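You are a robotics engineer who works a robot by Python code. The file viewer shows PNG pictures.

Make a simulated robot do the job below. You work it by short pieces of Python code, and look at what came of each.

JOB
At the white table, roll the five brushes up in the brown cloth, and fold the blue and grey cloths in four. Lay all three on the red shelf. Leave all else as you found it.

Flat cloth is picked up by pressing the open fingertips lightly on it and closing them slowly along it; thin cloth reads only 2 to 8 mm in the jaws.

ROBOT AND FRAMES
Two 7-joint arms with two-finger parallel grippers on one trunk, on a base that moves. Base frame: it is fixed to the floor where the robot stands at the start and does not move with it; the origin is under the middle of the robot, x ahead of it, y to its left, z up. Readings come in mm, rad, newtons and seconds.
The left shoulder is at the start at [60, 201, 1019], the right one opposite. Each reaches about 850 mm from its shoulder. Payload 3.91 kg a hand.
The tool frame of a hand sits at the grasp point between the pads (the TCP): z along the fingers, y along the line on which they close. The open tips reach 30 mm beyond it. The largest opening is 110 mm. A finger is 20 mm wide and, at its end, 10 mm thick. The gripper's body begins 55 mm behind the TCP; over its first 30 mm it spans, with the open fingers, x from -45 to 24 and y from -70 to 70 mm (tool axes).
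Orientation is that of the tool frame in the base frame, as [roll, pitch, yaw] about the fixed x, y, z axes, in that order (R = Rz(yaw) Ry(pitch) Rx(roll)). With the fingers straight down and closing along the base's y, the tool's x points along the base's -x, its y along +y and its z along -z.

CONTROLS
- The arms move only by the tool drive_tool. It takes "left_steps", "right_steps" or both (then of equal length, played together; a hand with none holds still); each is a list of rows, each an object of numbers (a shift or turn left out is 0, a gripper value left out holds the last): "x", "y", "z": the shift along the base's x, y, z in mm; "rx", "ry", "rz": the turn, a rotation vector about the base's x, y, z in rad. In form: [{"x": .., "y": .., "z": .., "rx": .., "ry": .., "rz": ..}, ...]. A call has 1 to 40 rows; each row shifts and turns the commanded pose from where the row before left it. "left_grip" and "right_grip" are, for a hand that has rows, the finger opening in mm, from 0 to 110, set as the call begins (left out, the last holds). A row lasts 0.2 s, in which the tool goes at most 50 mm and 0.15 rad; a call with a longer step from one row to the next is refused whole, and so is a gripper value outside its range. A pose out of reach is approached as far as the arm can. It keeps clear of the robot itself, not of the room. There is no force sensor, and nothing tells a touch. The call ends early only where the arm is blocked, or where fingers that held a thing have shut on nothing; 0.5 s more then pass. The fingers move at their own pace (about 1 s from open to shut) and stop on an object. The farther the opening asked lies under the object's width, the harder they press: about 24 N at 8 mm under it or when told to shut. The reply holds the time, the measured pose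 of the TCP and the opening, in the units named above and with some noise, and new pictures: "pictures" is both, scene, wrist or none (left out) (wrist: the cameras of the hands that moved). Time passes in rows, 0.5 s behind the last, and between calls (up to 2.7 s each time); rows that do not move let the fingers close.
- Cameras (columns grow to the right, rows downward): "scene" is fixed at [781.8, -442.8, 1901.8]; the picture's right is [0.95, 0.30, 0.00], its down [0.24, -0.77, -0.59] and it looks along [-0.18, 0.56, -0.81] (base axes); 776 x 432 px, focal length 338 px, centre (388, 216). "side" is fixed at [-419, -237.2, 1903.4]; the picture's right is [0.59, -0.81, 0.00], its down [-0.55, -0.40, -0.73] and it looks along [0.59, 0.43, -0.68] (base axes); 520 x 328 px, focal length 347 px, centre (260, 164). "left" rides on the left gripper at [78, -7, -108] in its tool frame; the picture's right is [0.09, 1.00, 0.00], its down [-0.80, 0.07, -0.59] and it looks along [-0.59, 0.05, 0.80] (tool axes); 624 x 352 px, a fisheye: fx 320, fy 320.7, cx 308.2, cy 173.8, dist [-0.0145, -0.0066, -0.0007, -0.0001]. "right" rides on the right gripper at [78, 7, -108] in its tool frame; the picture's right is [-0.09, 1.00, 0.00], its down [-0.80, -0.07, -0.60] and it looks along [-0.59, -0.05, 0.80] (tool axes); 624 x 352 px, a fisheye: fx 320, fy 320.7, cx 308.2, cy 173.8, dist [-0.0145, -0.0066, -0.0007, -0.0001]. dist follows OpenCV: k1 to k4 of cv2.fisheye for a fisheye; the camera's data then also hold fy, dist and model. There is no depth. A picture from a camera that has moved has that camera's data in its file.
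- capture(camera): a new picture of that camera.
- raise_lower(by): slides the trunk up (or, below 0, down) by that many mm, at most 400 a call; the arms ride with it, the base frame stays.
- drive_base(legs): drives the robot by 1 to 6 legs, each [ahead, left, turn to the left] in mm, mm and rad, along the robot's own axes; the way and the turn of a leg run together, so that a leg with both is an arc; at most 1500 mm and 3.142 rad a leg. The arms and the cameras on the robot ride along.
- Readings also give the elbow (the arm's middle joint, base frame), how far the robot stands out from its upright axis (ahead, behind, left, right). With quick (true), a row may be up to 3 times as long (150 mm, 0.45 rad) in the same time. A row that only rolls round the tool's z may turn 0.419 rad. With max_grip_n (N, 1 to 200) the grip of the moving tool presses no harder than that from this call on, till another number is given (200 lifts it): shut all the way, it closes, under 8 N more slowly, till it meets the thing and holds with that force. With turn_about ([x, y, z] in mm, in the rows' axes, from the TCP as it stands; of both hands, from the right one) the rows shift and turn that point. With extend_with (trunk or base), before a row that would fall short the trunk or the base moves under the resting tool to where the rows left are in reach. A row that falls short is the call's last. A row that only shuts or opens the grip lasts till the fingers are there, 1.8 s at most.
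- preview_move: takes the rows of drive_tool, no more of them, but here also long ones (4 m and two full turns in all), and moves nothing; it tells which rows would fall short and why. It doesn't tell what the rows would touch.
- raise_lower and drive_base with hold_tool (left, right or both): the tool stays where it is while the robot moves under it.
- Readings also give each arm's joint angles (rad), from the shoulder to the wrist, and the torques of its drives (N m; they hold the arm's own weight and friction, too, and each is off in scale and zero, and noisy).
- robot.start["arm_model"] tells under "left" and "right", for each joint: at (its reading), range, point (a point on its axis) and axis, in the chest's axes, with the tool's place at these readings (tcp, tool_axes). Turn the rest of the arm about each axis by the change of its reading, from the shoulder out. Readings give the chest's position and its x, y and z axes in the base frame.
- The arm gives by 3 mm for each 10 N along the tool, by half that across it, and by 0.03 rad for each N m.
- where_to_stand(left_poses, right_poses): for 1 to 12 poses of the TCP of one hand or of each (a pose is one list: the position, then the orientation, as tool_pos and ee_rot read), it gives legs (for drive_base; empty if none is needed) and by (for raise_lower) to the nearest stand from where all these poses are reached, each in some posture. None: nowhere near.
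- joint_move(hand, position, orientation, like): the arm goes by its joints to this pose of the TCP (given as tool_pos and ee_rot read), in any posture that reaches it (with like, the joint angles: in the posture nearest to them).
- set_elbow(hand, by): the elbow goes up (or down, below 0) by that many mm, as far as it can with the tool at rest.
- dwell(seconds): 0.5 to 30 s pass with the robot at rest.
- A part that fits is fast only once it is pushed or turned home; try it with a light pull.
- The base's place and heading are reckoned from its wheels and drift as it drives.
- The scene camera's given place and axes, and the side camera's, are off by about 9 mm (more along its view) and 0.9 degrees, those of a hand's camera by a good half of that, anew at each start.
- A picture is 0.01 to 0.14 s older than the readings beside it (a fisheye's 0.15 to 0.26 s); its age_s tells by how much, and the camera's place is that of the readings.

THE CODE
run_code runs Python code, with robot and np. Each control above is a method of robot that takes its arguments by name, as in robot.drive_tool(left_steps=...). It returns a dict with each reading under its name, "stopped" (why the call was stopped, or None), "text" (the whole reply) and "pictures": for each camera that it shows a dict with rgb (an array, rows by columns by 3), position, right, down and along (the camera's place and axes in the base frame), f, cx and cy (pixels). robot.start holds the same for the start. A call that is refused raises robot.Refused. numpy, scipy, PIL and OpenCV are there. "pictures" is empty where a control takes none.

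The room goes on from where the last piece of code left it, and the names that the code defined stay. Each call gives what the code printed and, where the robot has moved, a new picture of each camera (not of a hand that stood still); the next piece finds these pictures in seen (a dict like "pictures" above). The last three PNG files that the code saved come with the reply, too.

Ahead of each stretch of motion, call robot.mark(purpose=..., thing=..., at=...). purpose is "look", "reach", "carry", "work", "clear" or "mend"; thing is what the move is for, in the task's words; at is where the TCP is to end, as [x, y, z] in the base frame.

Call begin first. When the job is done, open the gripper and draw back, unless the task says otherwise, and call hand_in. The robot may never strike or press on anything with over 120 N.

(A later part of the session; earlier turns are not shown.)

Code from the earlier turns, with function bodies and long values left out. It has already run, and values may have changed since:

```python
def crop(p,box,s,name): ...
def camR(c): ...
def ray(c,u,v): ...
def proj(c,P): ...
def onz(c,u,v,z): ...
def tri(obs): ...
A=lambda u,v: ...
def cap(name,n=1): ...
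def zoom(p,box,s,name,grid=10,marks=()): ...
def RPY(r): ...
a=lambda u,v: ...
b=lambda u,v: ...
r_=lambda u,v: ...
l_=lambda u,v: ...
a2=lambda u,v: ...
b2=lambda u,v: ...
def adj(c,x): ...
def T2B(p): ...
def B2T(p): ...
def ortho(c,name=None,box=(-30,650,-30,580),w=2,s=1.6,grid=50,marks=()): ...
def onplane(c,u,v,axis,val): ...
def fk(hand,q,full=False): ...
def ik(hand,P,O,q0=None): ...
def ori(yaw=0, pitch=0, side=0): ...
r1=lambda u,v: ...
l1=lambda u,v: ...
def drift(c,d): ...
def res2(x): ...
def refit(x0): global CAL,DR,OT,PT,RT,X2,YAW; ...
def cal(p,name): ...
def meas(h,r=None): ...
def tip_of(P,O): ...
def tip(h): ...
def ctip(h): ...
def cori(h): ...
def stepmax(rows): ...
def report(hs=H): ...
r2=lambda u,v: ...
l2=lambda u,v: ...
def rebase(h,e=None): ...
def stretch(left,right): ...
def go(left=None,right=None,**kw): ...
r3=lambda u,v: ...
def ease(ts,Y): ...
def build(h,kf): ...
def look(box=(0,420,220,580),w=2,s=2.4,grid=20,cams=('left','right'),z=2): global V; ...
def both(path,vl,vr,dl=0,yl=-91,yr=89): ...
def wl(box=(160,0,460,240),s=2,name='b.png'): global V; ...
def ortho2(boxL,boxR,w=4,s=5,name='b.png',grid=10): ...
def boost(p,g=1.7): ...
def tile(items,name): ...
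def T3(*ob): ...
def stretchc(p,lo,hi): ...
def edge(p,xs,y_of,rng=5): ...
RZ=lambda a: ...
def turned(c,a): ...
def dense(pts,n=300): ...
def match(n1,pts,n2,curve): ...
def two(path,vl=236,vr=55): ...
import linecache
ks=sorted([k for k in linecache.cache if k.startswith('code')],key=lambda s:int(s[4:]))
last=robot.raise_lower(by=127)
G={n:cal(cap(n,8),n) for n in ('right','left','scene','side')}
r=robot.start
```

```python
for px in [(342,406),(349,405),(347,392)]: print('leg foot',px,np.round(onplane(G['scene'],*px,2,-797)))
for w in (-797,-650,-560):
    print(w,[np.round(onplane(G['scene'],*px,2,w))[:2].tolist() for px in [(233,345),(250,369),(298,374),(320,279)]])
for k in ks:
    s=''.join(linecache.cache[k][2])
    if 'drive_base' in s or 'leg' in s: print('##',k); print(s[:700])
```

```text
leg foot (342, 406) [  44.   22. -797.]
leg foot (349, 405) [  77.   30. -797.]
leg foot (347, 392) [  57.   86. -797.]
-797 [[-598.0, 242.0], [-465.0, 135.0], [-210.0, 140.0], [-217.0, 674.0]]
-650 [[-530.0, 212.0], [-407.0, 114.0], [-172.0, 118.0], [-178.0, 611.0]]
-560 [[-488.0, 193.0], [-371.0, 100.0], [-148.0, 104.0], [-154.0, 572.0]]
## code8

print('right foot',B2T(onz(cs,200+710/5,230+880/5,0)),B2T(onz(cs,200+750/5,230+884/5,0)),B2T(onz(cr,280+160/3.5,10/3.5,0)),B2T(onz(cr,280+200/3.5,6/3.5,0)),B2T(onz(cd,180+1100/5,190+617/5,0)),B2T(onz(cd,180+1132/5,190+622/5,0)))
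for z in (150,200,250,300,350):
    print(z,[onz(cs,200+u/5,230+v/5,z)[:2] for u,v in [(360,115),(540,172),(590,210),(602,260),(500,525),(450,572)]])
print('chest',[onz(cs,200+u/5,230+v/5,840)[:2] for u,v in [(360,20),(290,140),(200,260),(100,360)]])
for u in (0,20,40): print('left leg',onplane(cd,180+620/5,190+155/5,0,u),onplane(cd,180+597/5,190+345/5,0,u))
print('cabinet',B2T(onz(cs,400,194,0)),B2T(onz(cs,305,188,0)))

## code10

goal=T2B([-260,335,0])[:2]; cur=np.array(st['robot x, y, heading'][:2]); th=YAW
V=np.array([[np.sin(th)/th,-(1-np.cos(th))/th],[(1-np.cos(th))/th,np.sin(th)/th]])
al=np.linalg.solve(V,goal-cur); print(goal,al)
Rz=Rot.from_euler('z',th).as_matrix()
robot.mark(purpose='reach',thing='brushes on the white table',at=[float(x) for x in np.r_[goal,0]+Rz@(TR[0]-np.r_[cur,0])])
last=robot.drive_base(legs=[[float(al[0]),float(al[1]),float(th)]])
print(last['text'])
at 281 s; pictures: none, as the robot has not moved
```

```python
KL=[(4,[552,436,458],ori(-90,50,0)),(2,[552,434,446],ori(-90,50,0)),(3,[528,443,418],ori(-90,48,0)),(3,[498,453,382],ori(-90,45,0)),(3,[476,459,354],ori(-90,42,0)),(3,[464,461,342],ori(-90,40,0))]
r=go(left=KL,preview=True)
if 'every row' in r['text']:
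    go(left=KL,mark=('carry','folded blue cloth'))
    G={n:cal(cap(n,4),n) for n in ('left','scene','side')}
    zoom(boost(G['left'],1.2),(160,0,520,240),3,'a.png',20)
    zoom(boost(G['scene'],1.3),(440,165,540,250),10,'b.png',10)
```

```text
{'left': (np.float64(20.4), np.float64(0.018))} 18
every row is in reach
t 285.2 stopped None
  left tip [464.   460.72 341.47] err [-0.04 -0.29 -0.55] rot err [-0.11 -0.08  0.16] w 3.0
at 285 s; pictures: scene, left, side, a.png, b.png
```

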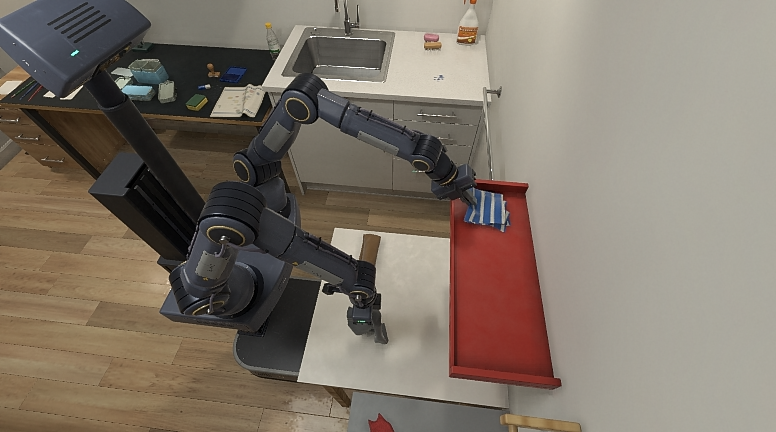

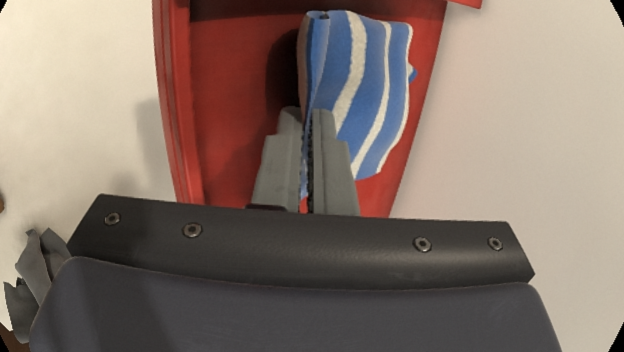

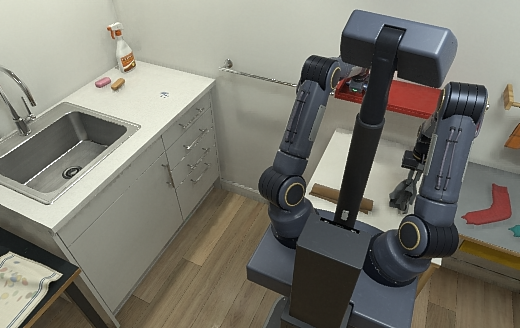

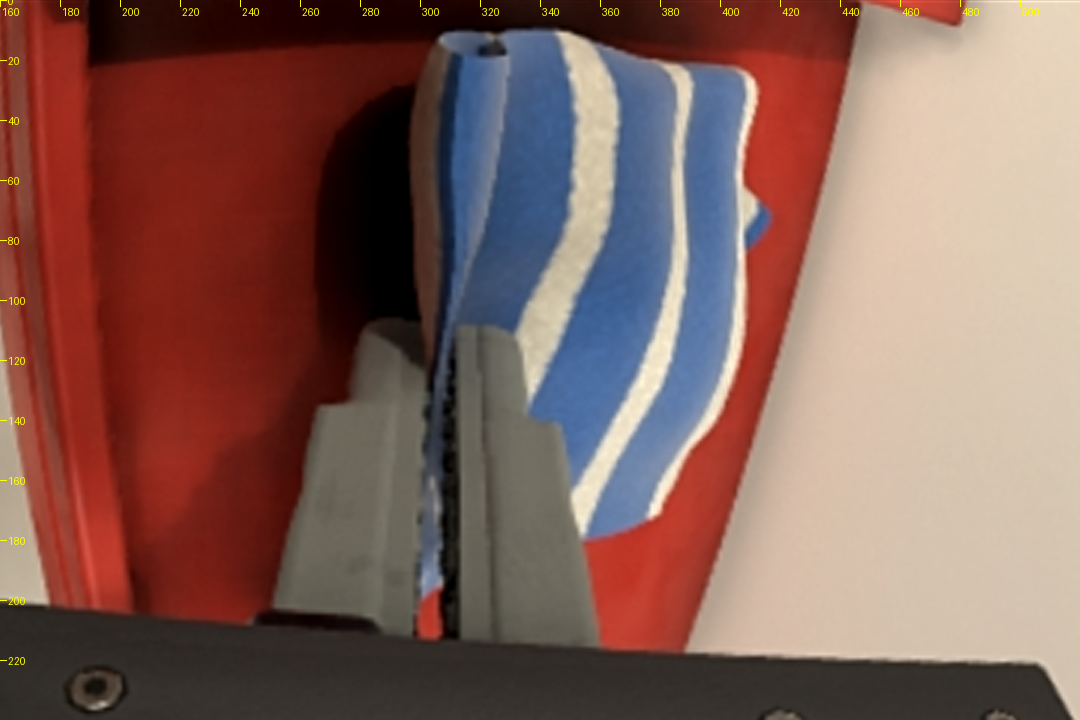

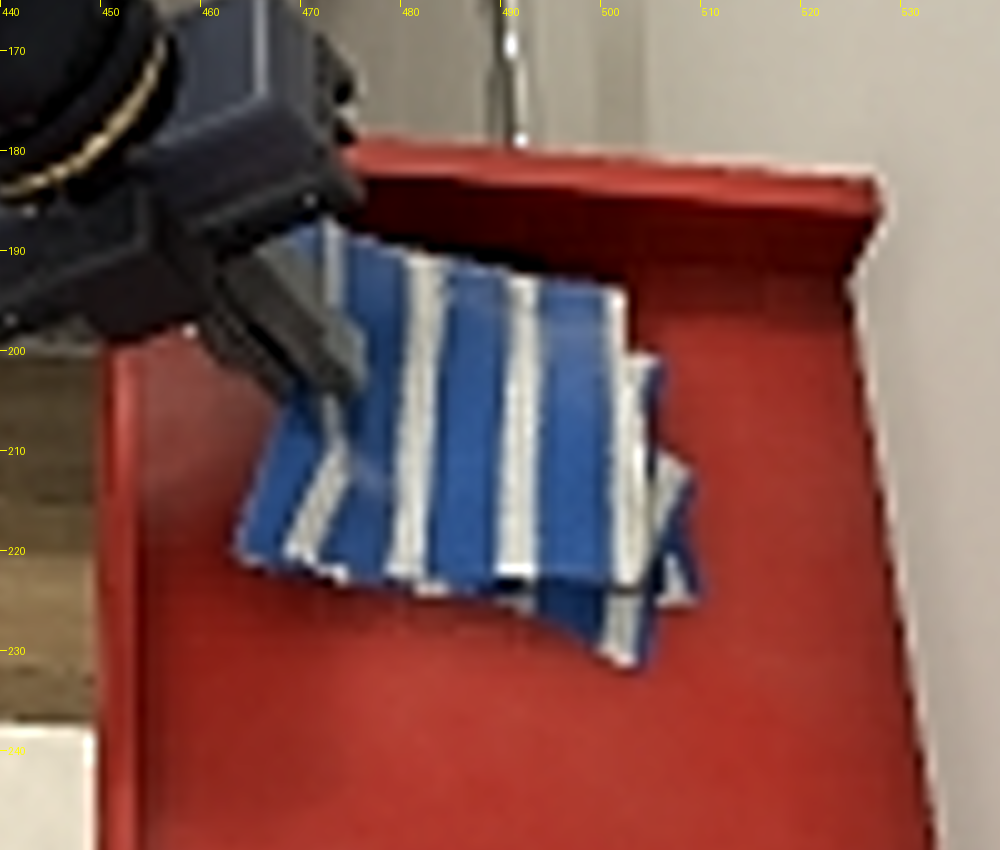

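```python
G={n:cal(cap(n,12),n) for n in ('left','scene','side')}
ortho(G['scene'],'a.png',box=(400,630,340,560),w=325,s=4.6,grid=20)
ortho(G['left'],'b.png',box=(400,630,340,560),w=325,s=4.6,grid=20)
zoom(boost(G['left'],1.2),(280,0,440,200),5.2,'c.png',10)
```

```text
at 285 s; pictures: a.png, b.png, c.png
```

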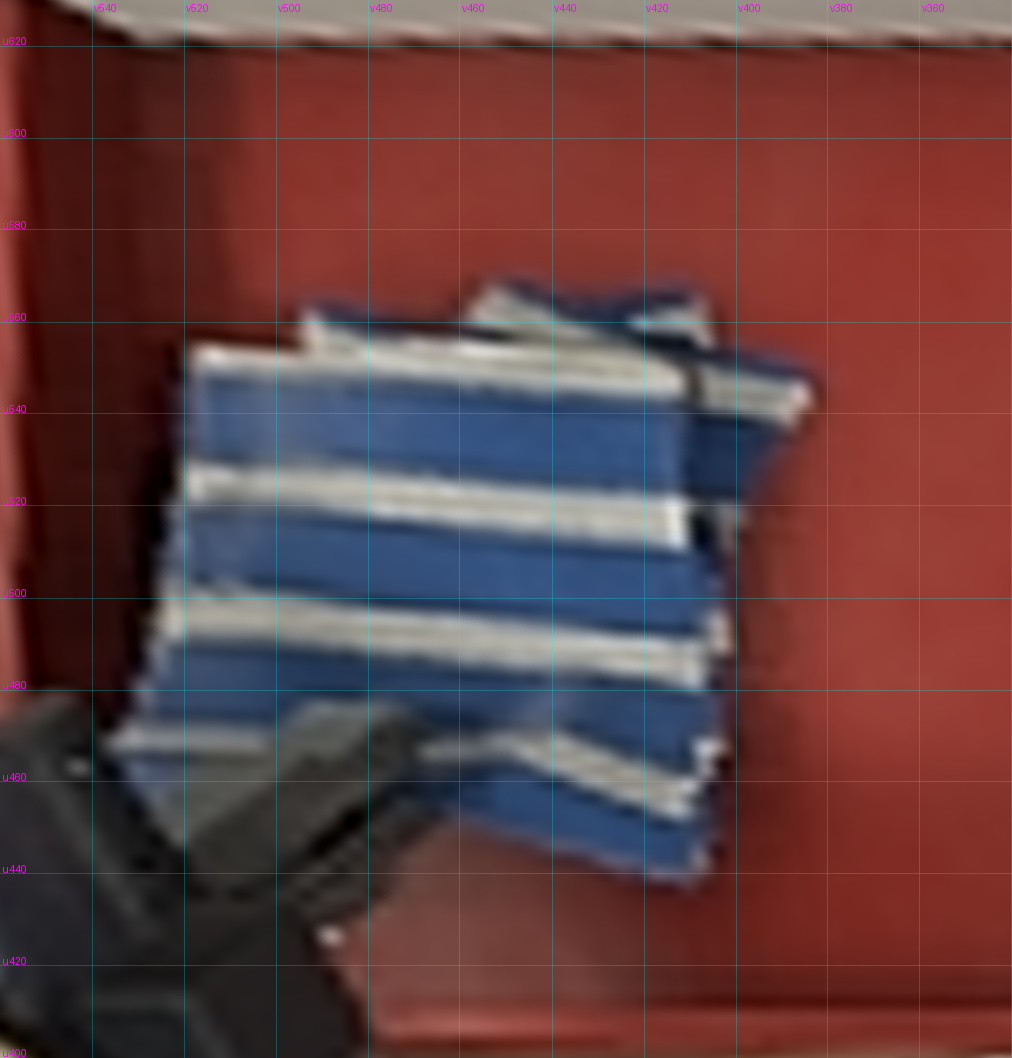

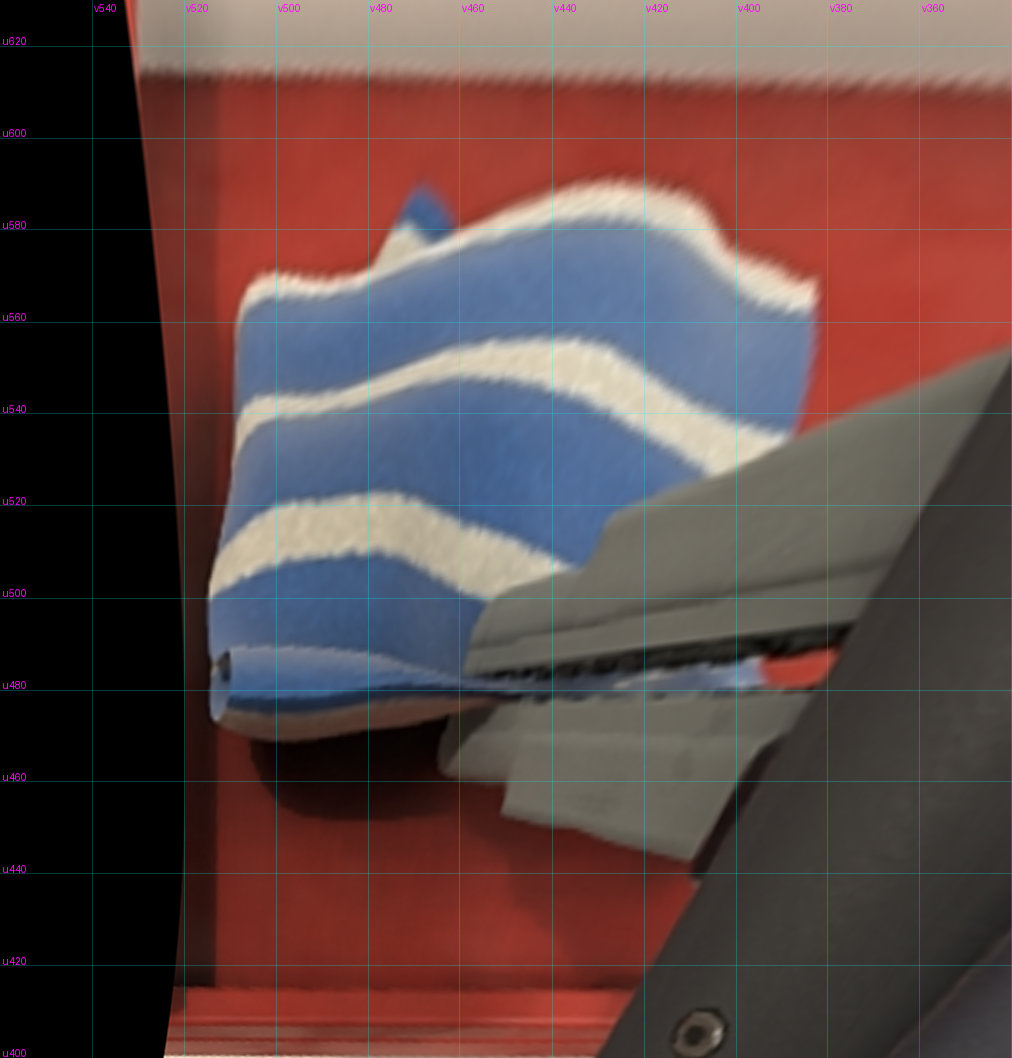

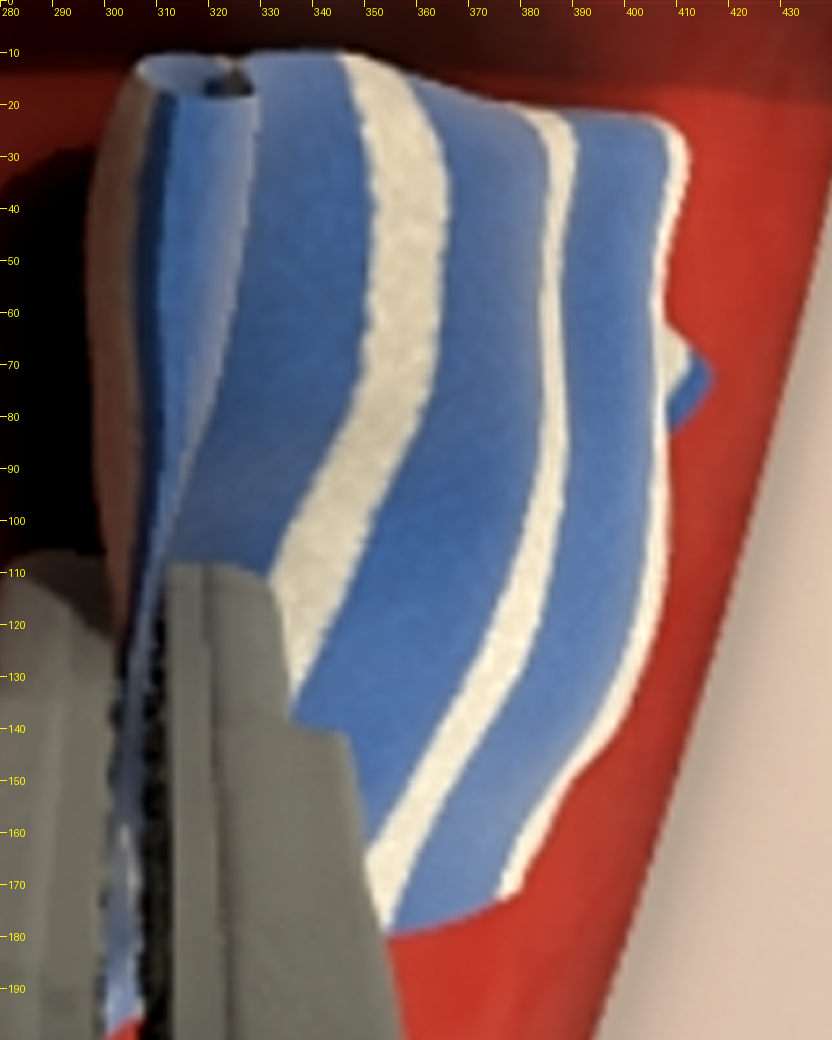

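```python
KL=[(6,[458,405,340],ori(-90,40,0))]
go(left=KL,mark=('mend','folded blue cloth, roll out its tucked side'))
G={n:cal(cap(n,8),n) for n in ('left','scene')}
ortho(G['scene'],'a.png',box=(400,630,300,540),w=325,s=4.4,grid=20)
zoom(boost(G['left'],1.2),(260,0,460,210),4.8,'c.png',10)
```

```text
t 286.7 stopped None
  left tip [457.96 404.21 339.77] err [-0.08 -0.8  -0.25] rot err [-0.11 -0.08  0.16] w 3.0
at 287 s; pictures: scene, left, side, a.png, c.png
```

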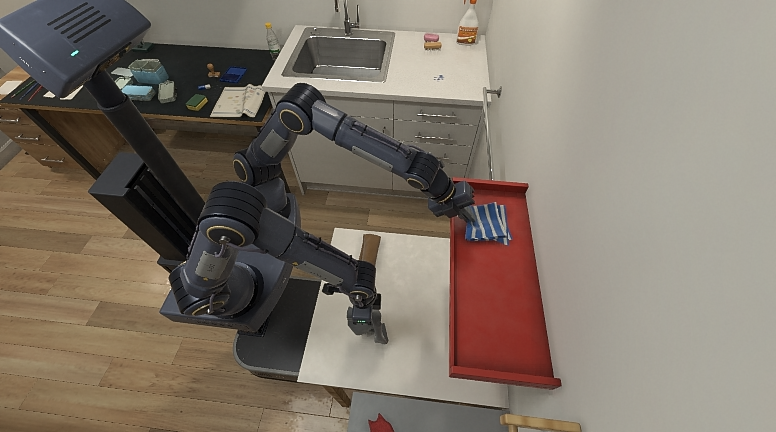

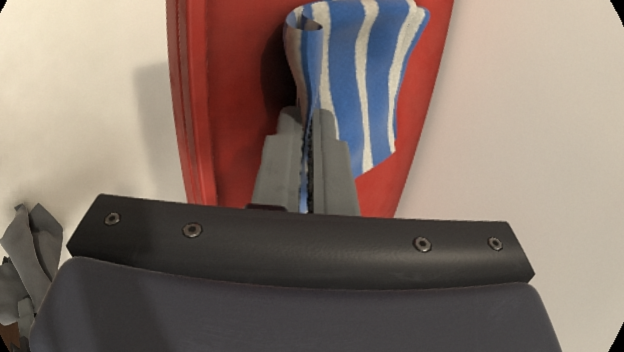

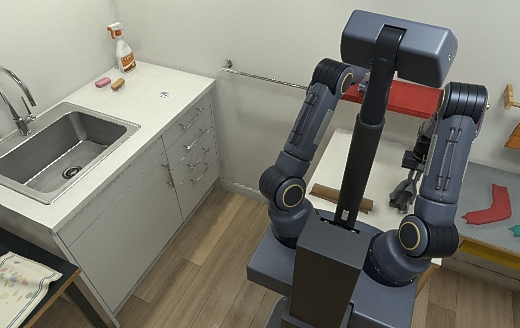

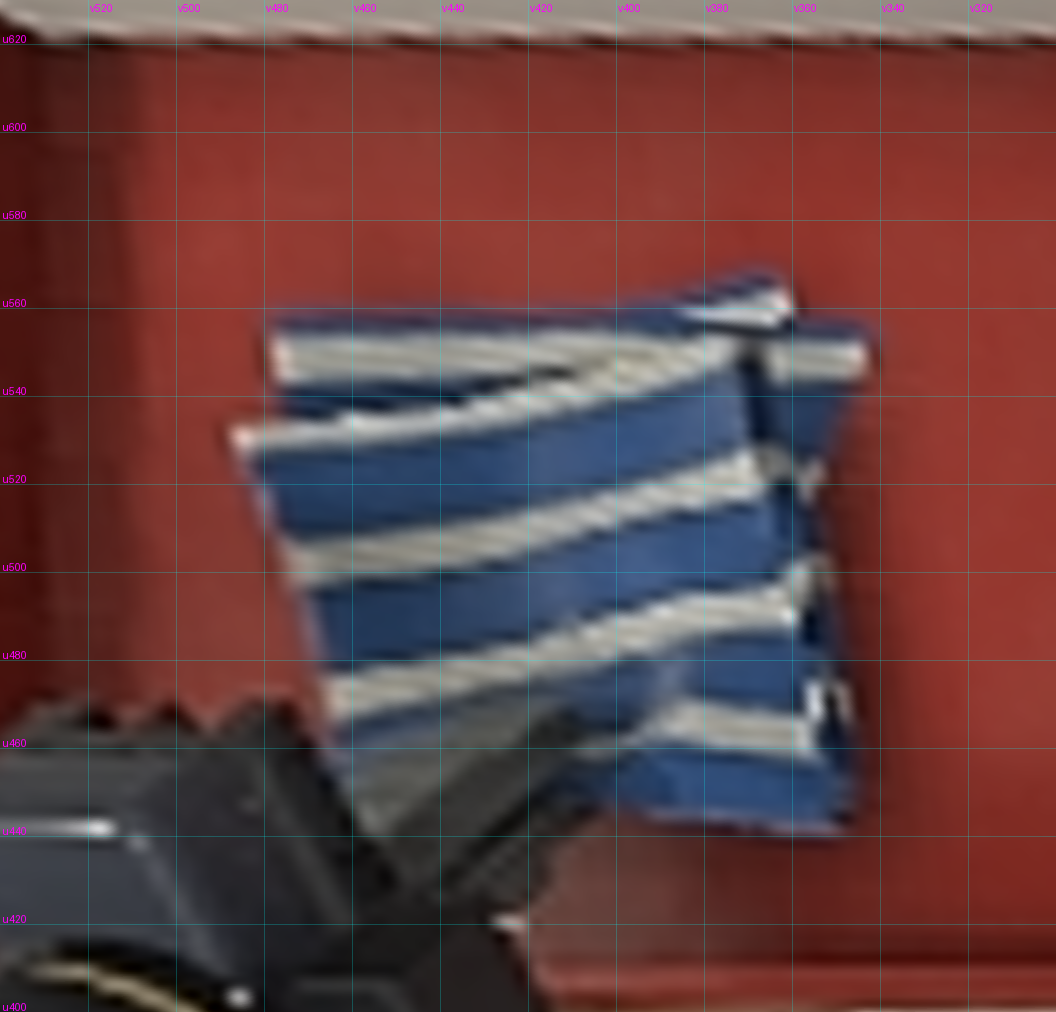

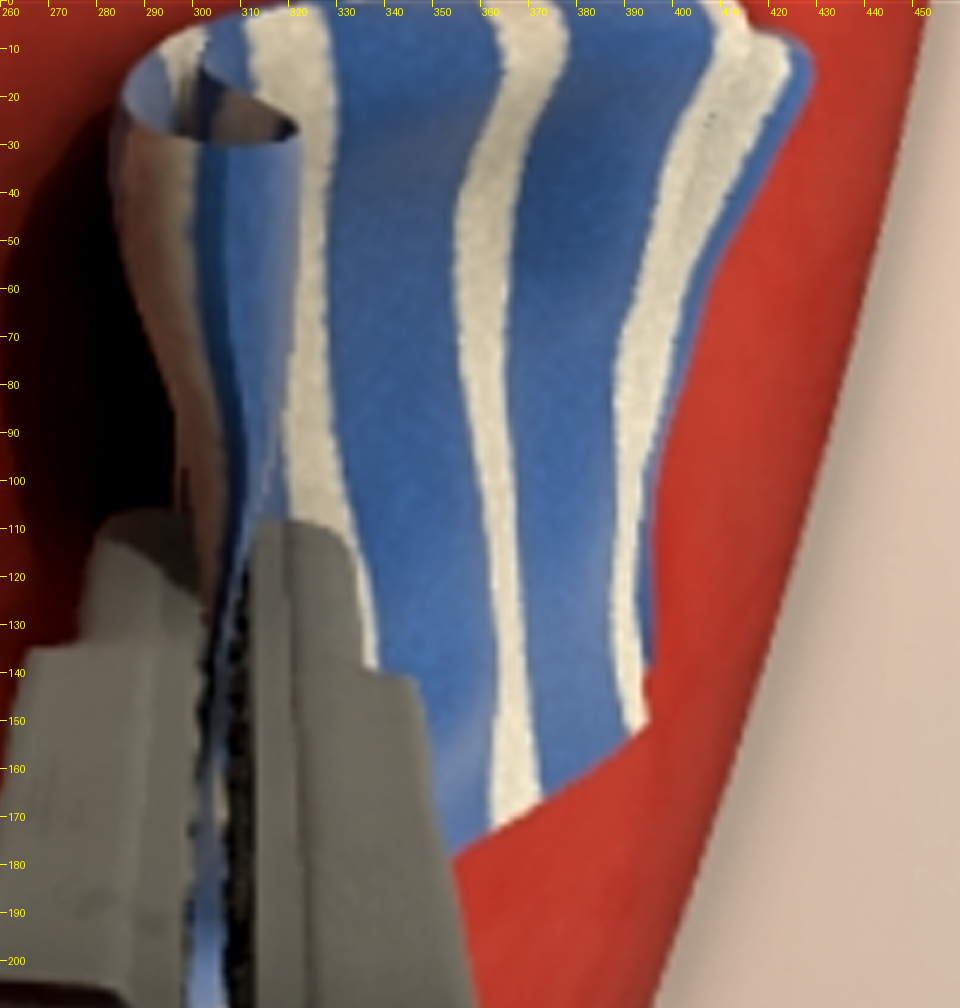

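```python
go(left=[(3,[456,421,339],ori(-89,40,0))],mark=('carry','folded blue cloth'))
G={n:cal(cap(n,8),n) for n in ('left','scene')}
ortho(G['scene'],'a.png',box=(400,630,300,540),w=325,s=4.4,grid=20)
zoom(boost(G['left'],1.2),(260,0,460,210),4.8,'c.png',10)
```

```text
t 287.6 stopped None
  left tip [456.39 420.4  338.07] err [ 0.36 -0.58 -0.95] rot err [ 0.07 -0.09 -0.14] w 3.0
at 288 s; pictures: scene, left, side, a.png, c.png
```

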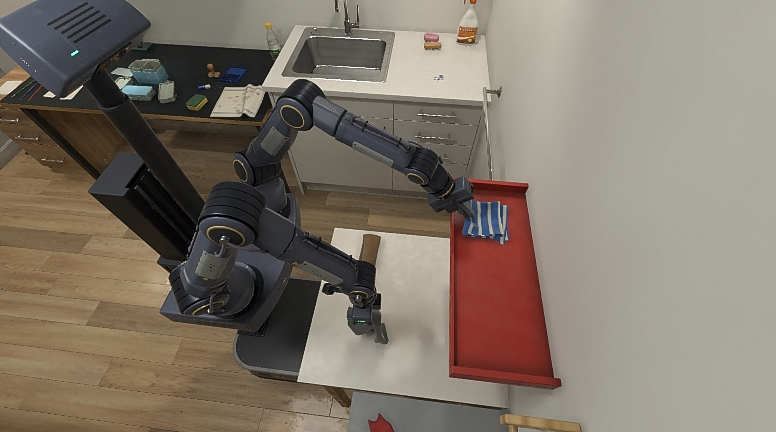

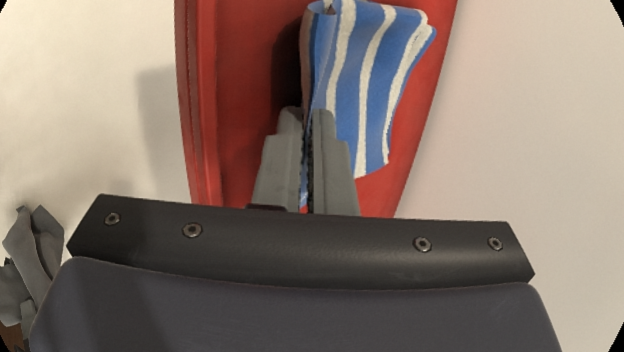

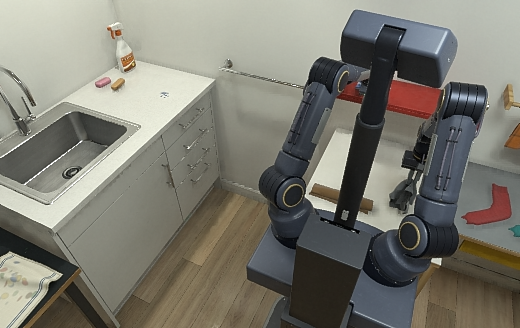

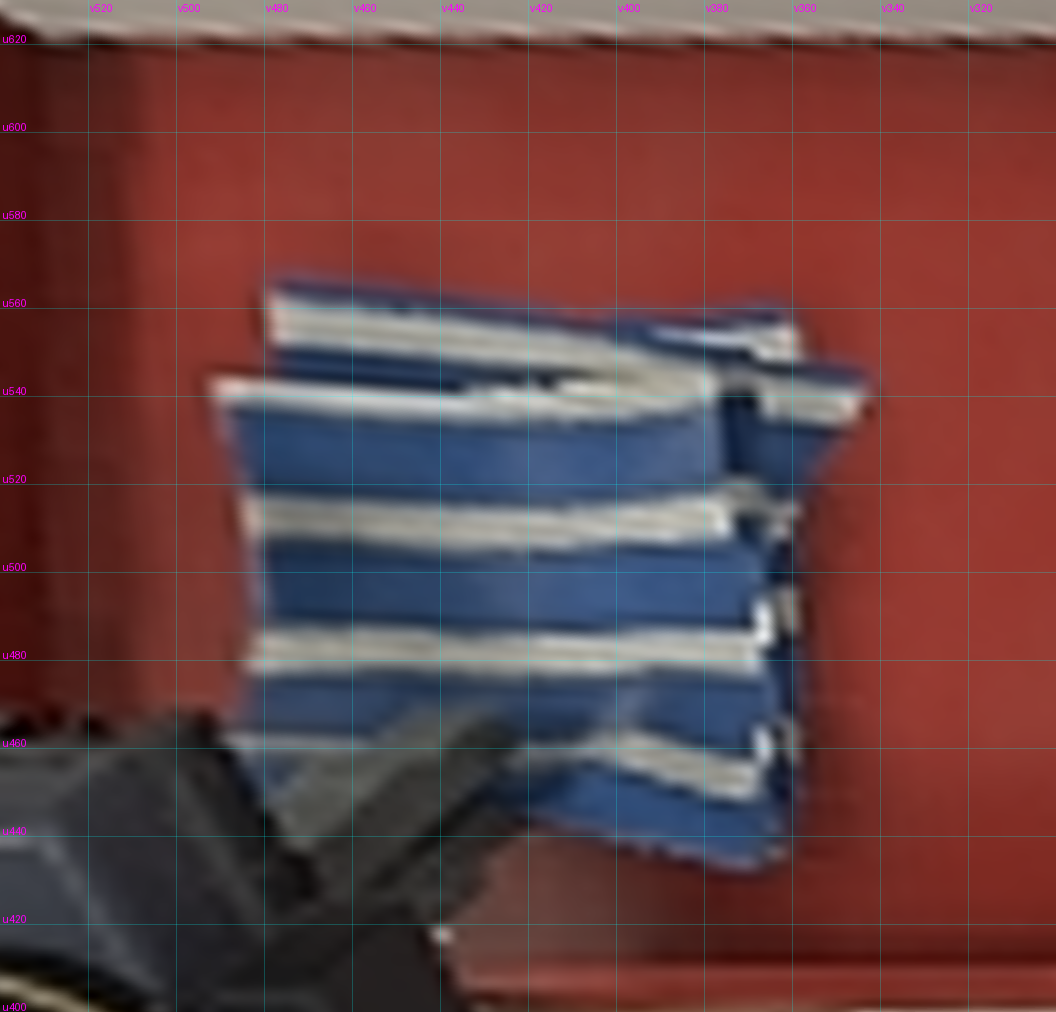

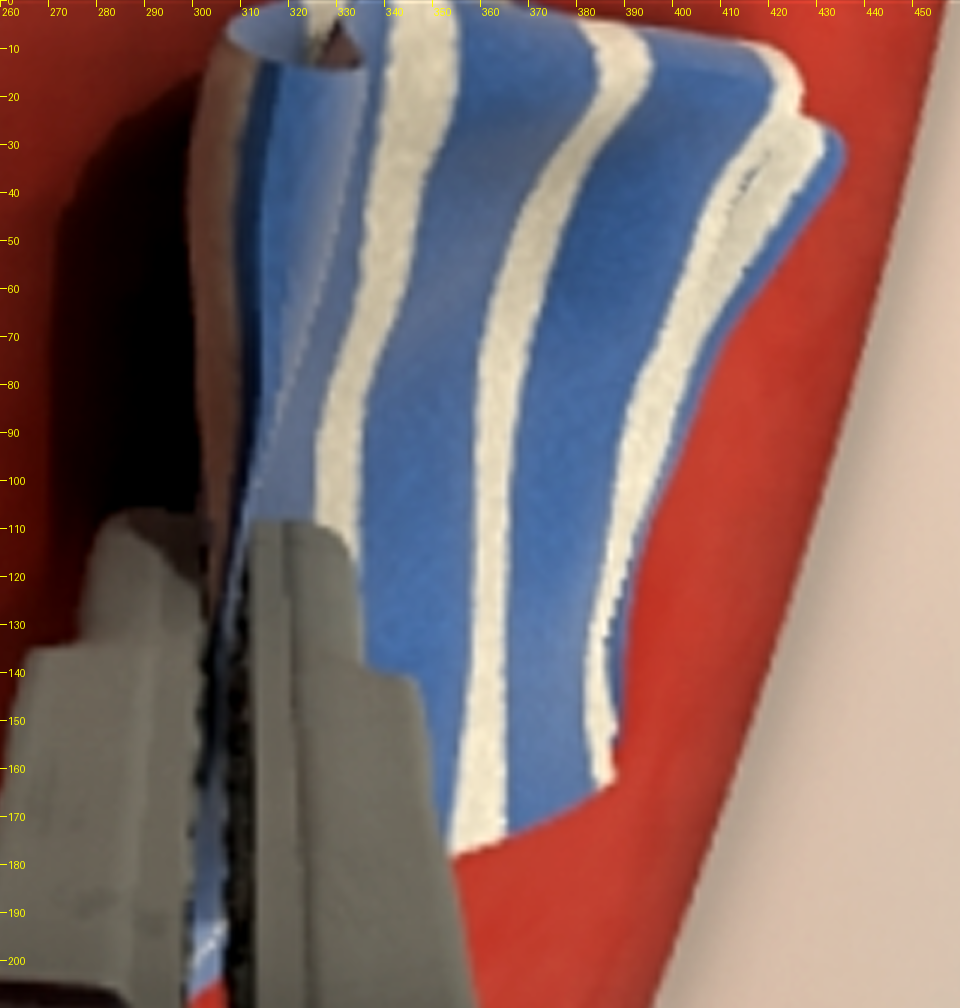

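```python
go(left=[(4,[503,417,372],ori(-90,42,0)),(3,[478,417,350],ori(-90,41,0)),(3,[459,417,338],ori(-90,40,0))],mark=('mend','folded blue cloth, square its layers'))
G={n:cal(cap(n,8),n) for n in ('left','scene')}
ortho(G['scene'],'a.png',box=(400,630,300,540),w=325,s=4.4,grid=20)
zoom(boost(G['left'],1.2),(260,0,460,210),4.8,'c.png',10)
```

```text
t 289.9 stopped None
  left tip [459.39 416.48 336.67] err [ 0.36 -0.44 -1.35] rot err [-0.   -0.08 -0.24] w 3.0
at 290 s; pictures: scene, left, side, a.png, c.png
```

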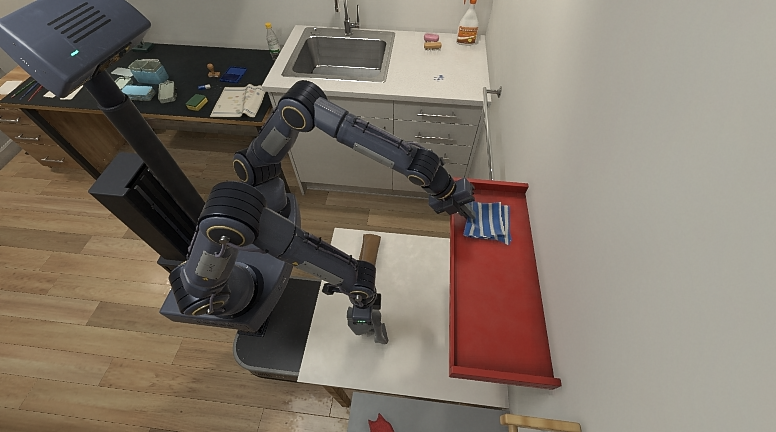

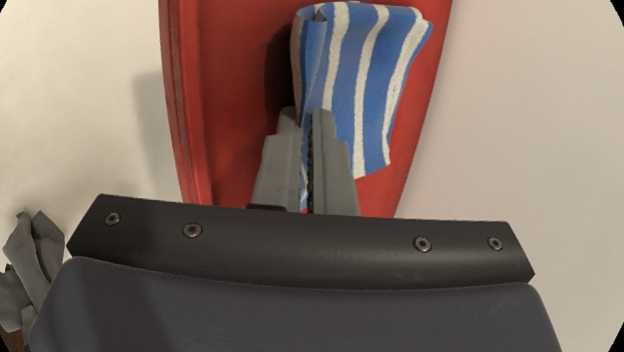

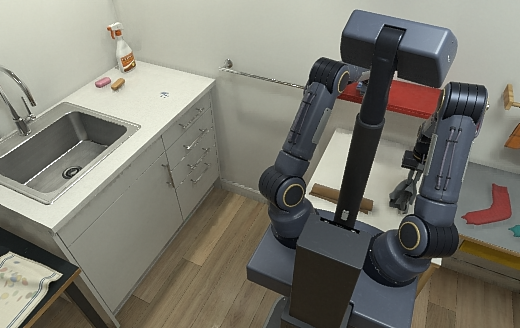

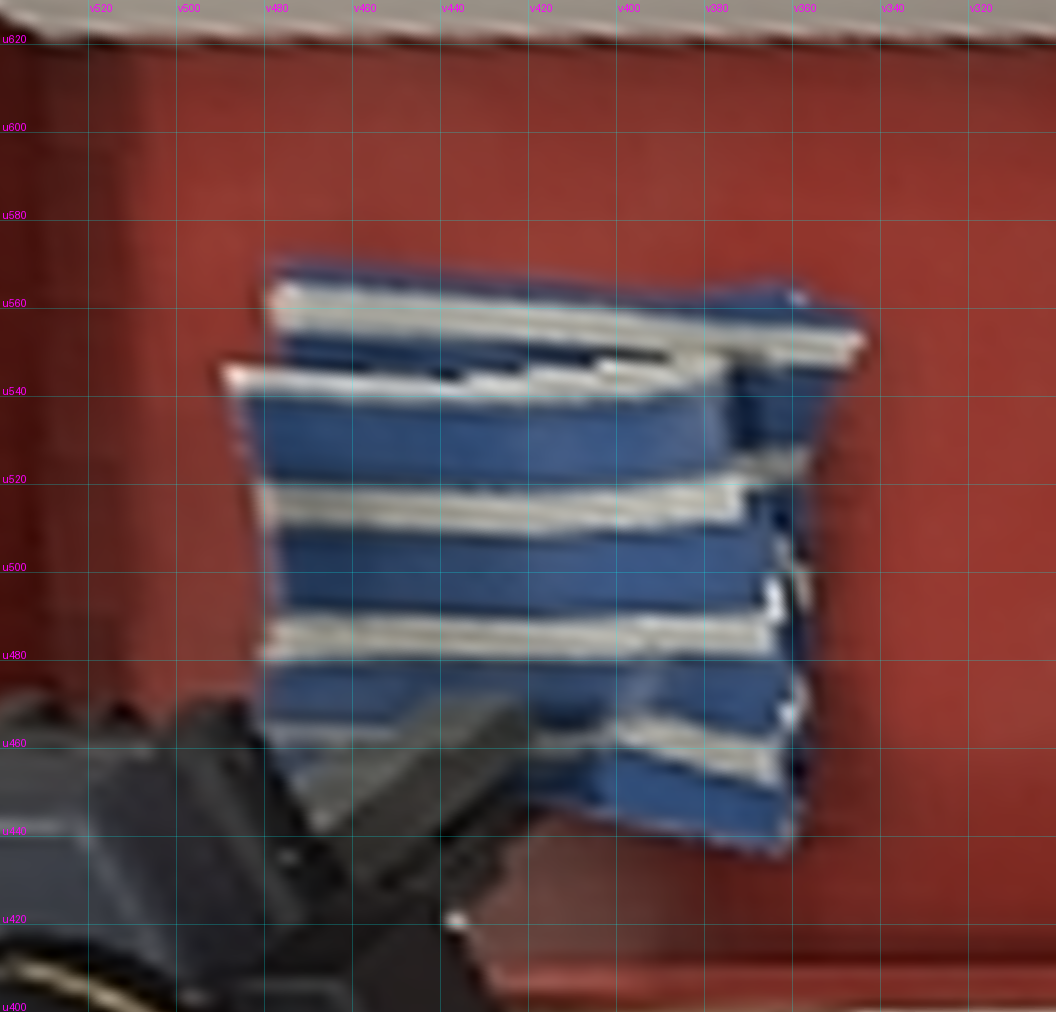

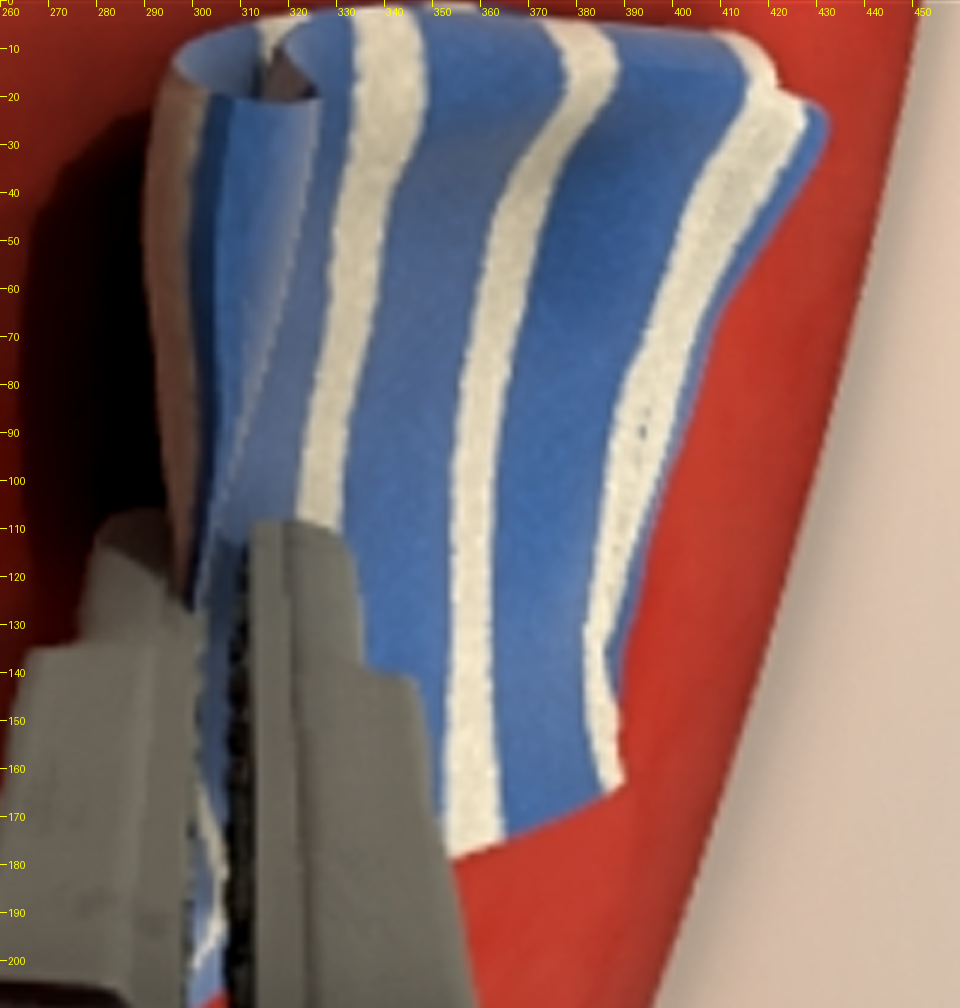

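```python
go(left=[(2,[459,417,340],None)],lg=16,max_grip_n=200,mark=('clear','folded blue cloth'),quiet=True)
go(left=[(1,None,None),(3,[433,417,368],None),(3,[395,415,410],ori(-90,36,0))])
G={n:cal(cap(n,8),n) for n in ('left','scene')}
ortho(G['scene'],'a.png',box=(400,630,300,540),w=326,s=4.4,grid=20)
ortho(G['left'],'b.png',box=(400,630,300,540),w=326,s=4.4,grid=20)
```

```text
t 293.1 stopped None
  left tip [394.9  414.91 409.16] err [-0.1  -0.02 -0.84] rot err [-0.   -0.02 -0.24] w 16.1
at 293 s; pictures: scene, left, side, a.png, b.png
```

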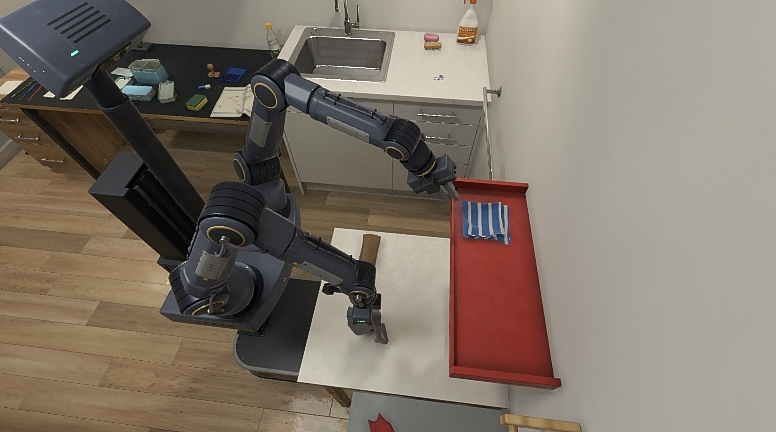

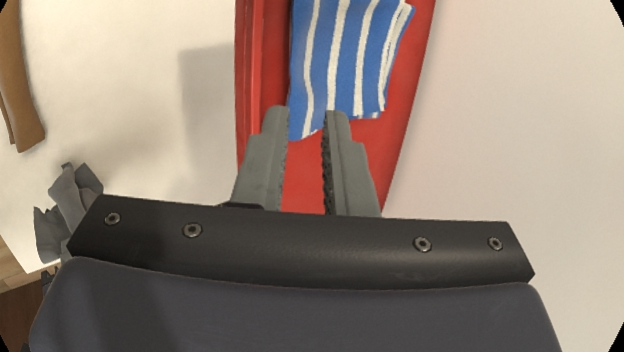

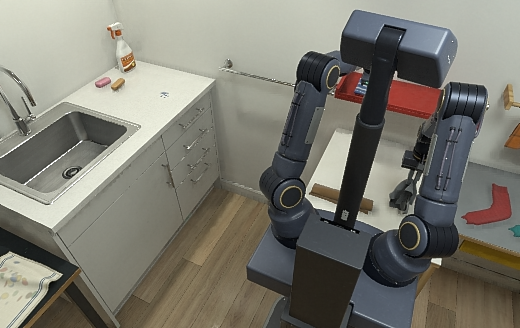

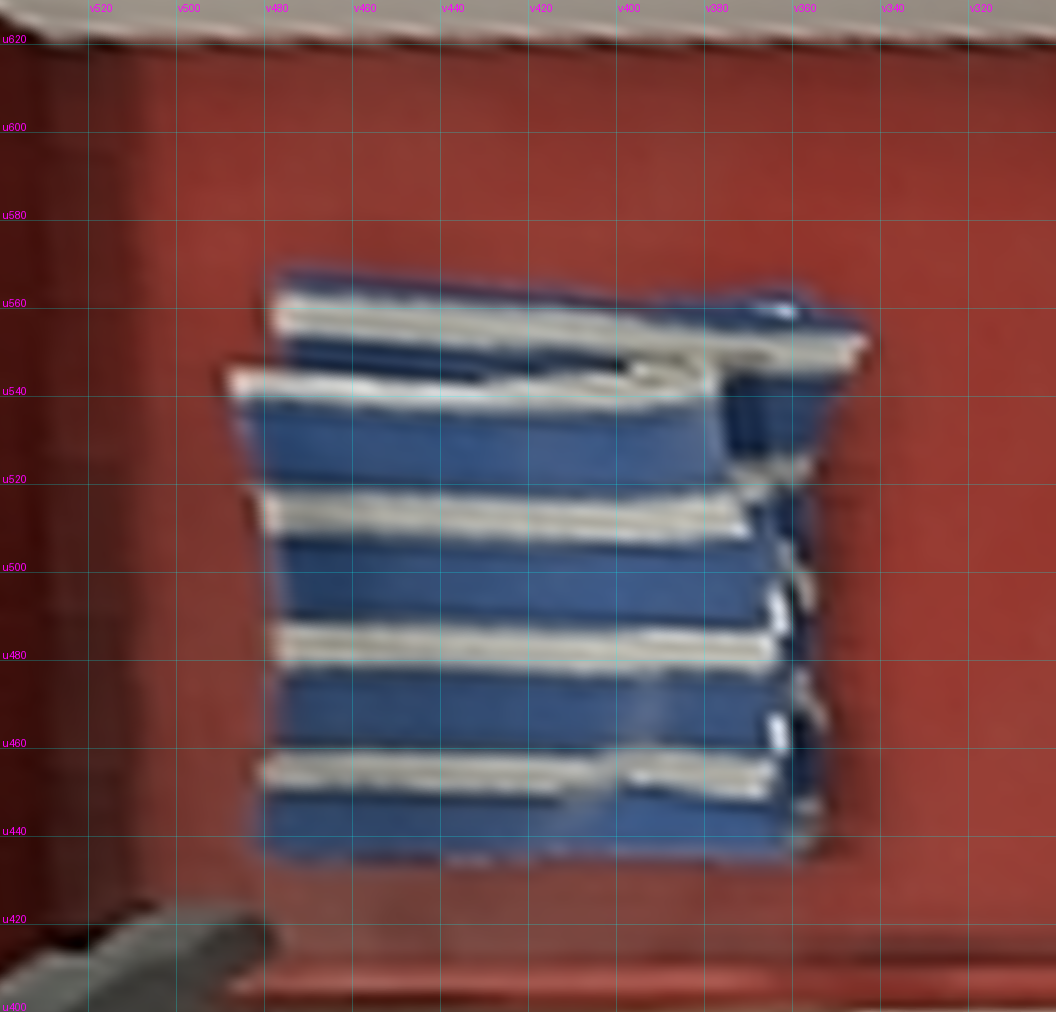

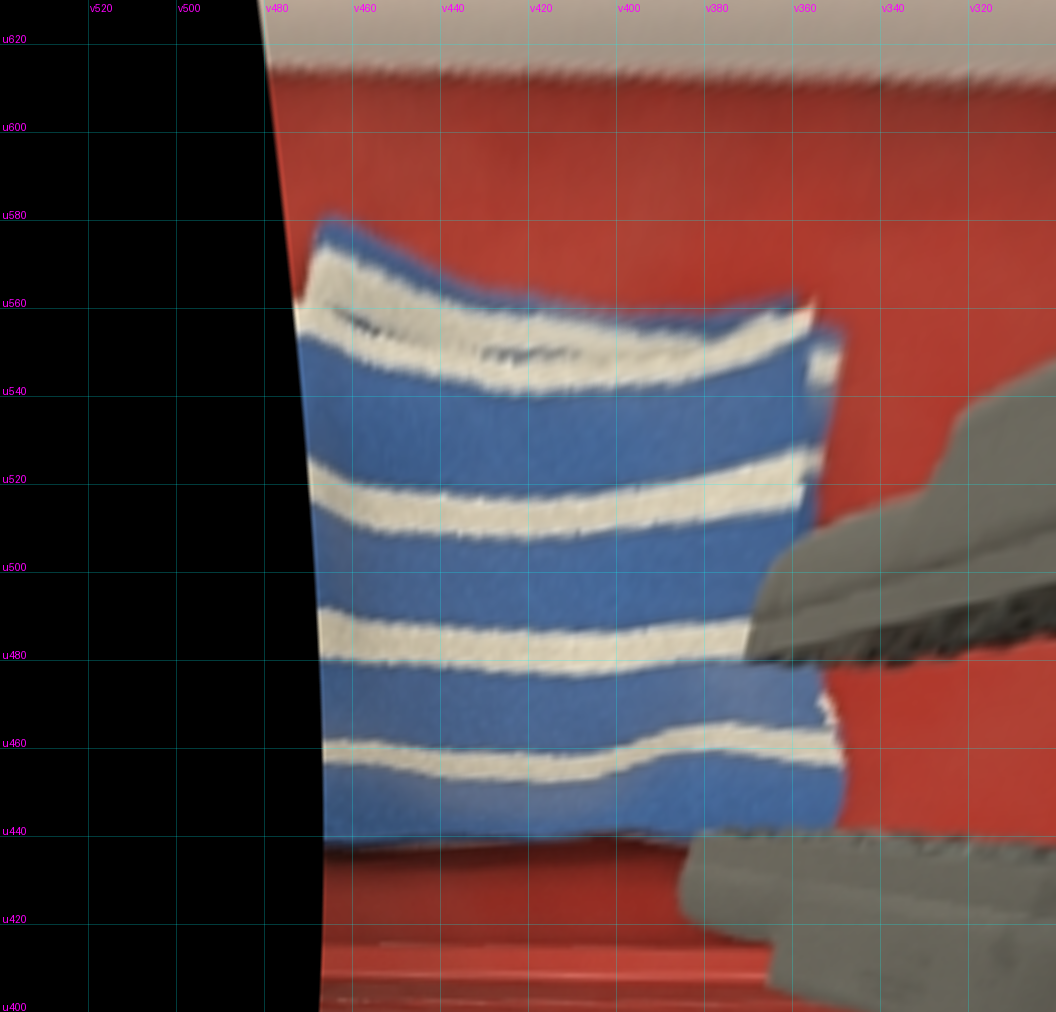

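```python
G={n:cal(cap(n,8),n) for n in ('right','left','scene','side')}
T3(('right',292,11),('side',403,213))
T3(('right',358,18),('side',390,206))
T3(('right',384,87),('side',389.5,193))
T3(('right',277,41),('side',412,194))
T3(('right',347,46),('side',404,190))
T3(('scene',387,342),('side',411,204))
zoom(stretchc(G['left'],20,170),(20,150,110,275),8,'a.png',10)
KR=[(8,[330,178,150],ori(-60,14,0)),(4,[388,180,128],ori(-90,20,0)),(2,[385,180,112],ori(-90,20,0)),(5,[295,180,96],ori(-90,18,0)),(4,[225,180,50],ori(-90,24,0)),(3,[180,180,22],ori(-90,32,0)),(2,[160,180,19],ori(-90,34,0))]
KL=[(4,[295,415,402],ori(-90,28,0)),(8,[205,412,210],ori(-90,14,-6)),(4,[170,400,120],ori(-90,6,-10))]
r=go(left=KL,right=KR,preview=True)
```

```text
(('right', 292, 11), ('side', 403, 213)) [136.3  159.93  47.25] [0.2, 0.2]
(('right', 358, 18), ('side', 390, 206)) [141.29 210.1   56.52] [1.8, 1.8]
(('right', 384, 87), ('side', 389.5, 193)) [188.78 226.6   76.87] [0.2, 0.2]
(('right', 277, 41), ('side', 412, 194)) [136.35 157.82 156.81] [0.2, 0.2]
(('right', 347, 46), ('side', 404, 190)) [137.66 187.45 163.34] [0.1, 0.1]
(('scene', 387, 342), ('side', 411, 204)) [250.63 136.96  -4.67] [6.6, 6.6]
{'left': (np.float64(32.2), np.float64(0.051)), 'right': (np.float64(23.1), np.float64(0.141))} 32
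every row is in reach
at 293 s; pictures: scene, side, a.png
```

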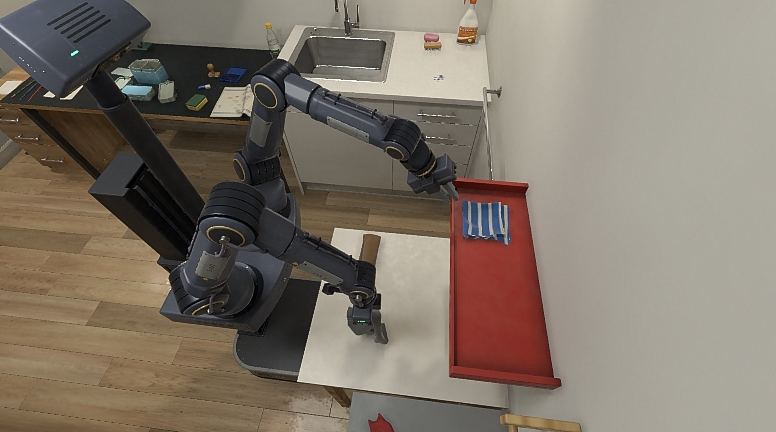

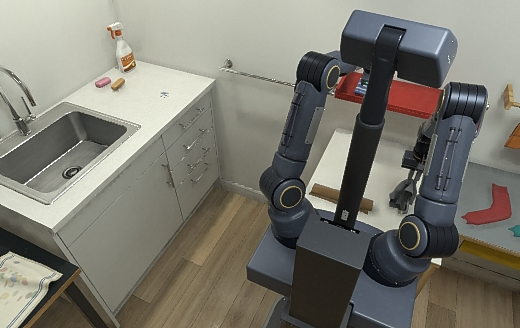

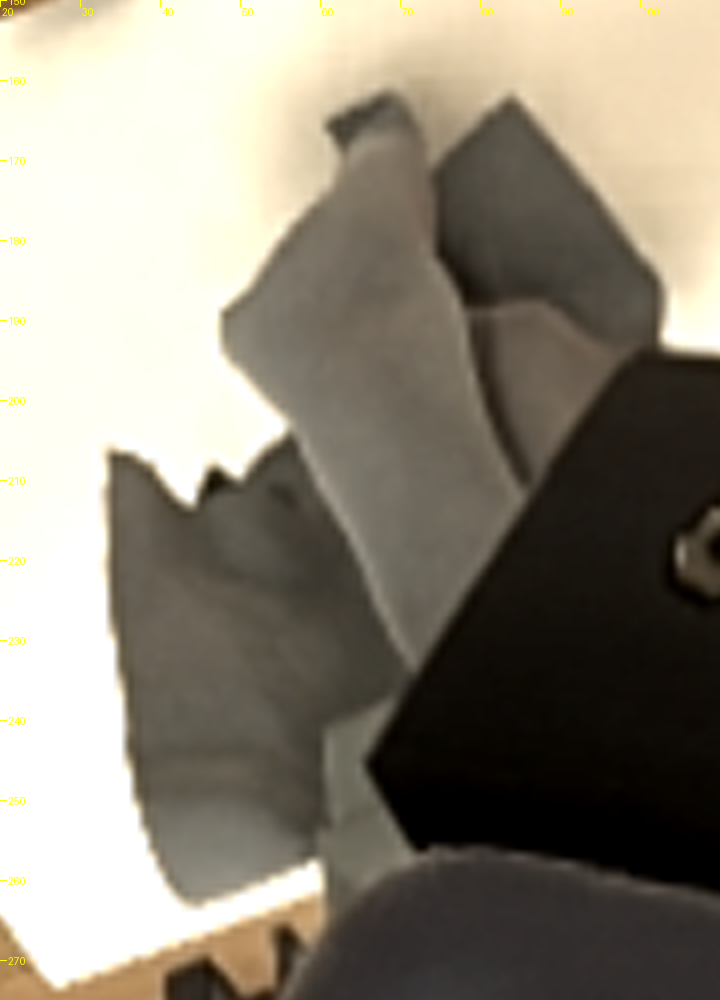

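```python
KR=[(9,[320,178,158],ori(-60,13,0)),(5,[382,180,142],ori(-90,20,0))]
KL=[(4,[295,415,402],ori(-90,28,0)),(7,[225,412,220],ori(-90,14,-8)),(3,[205,400,150],ori(-90,6,-14))]
go(left=KL,right=KR,lg=40,mark=('mend','folded grey cloth, lay it down to grip anew','right'))
G={n:cal(cap(n,6),n) for n in ('right','left','scene','side')}
zoom(stretchc(G['right'],20,170),(200,0,440,240),4,'a.png',20)
zoom(stretchc(G['left'],20,190),(330,60,560,260),4.4,'b.png',20)
tile([(boost(G['scene'],1.8),(390,290,460,360),9),(boost(G['side'],1.8),(370,130,440,200),9)],'c.png')
```

```text
t 296.8 stopped None
  left tip [204.71 399.79 149.08] err [-0.33 -0.21 -0.92] rot err [ 0.02 -0.1  -0.1 ] w 40.0
  right tip [381.4  179.33 141.72] err [-0.56 -0.66 -0.26] rot err [ 0.    0.08 -0.06] w 7.9
at 297 s; pictures: scene, right, left, side, a.png, b.png, c.png
```

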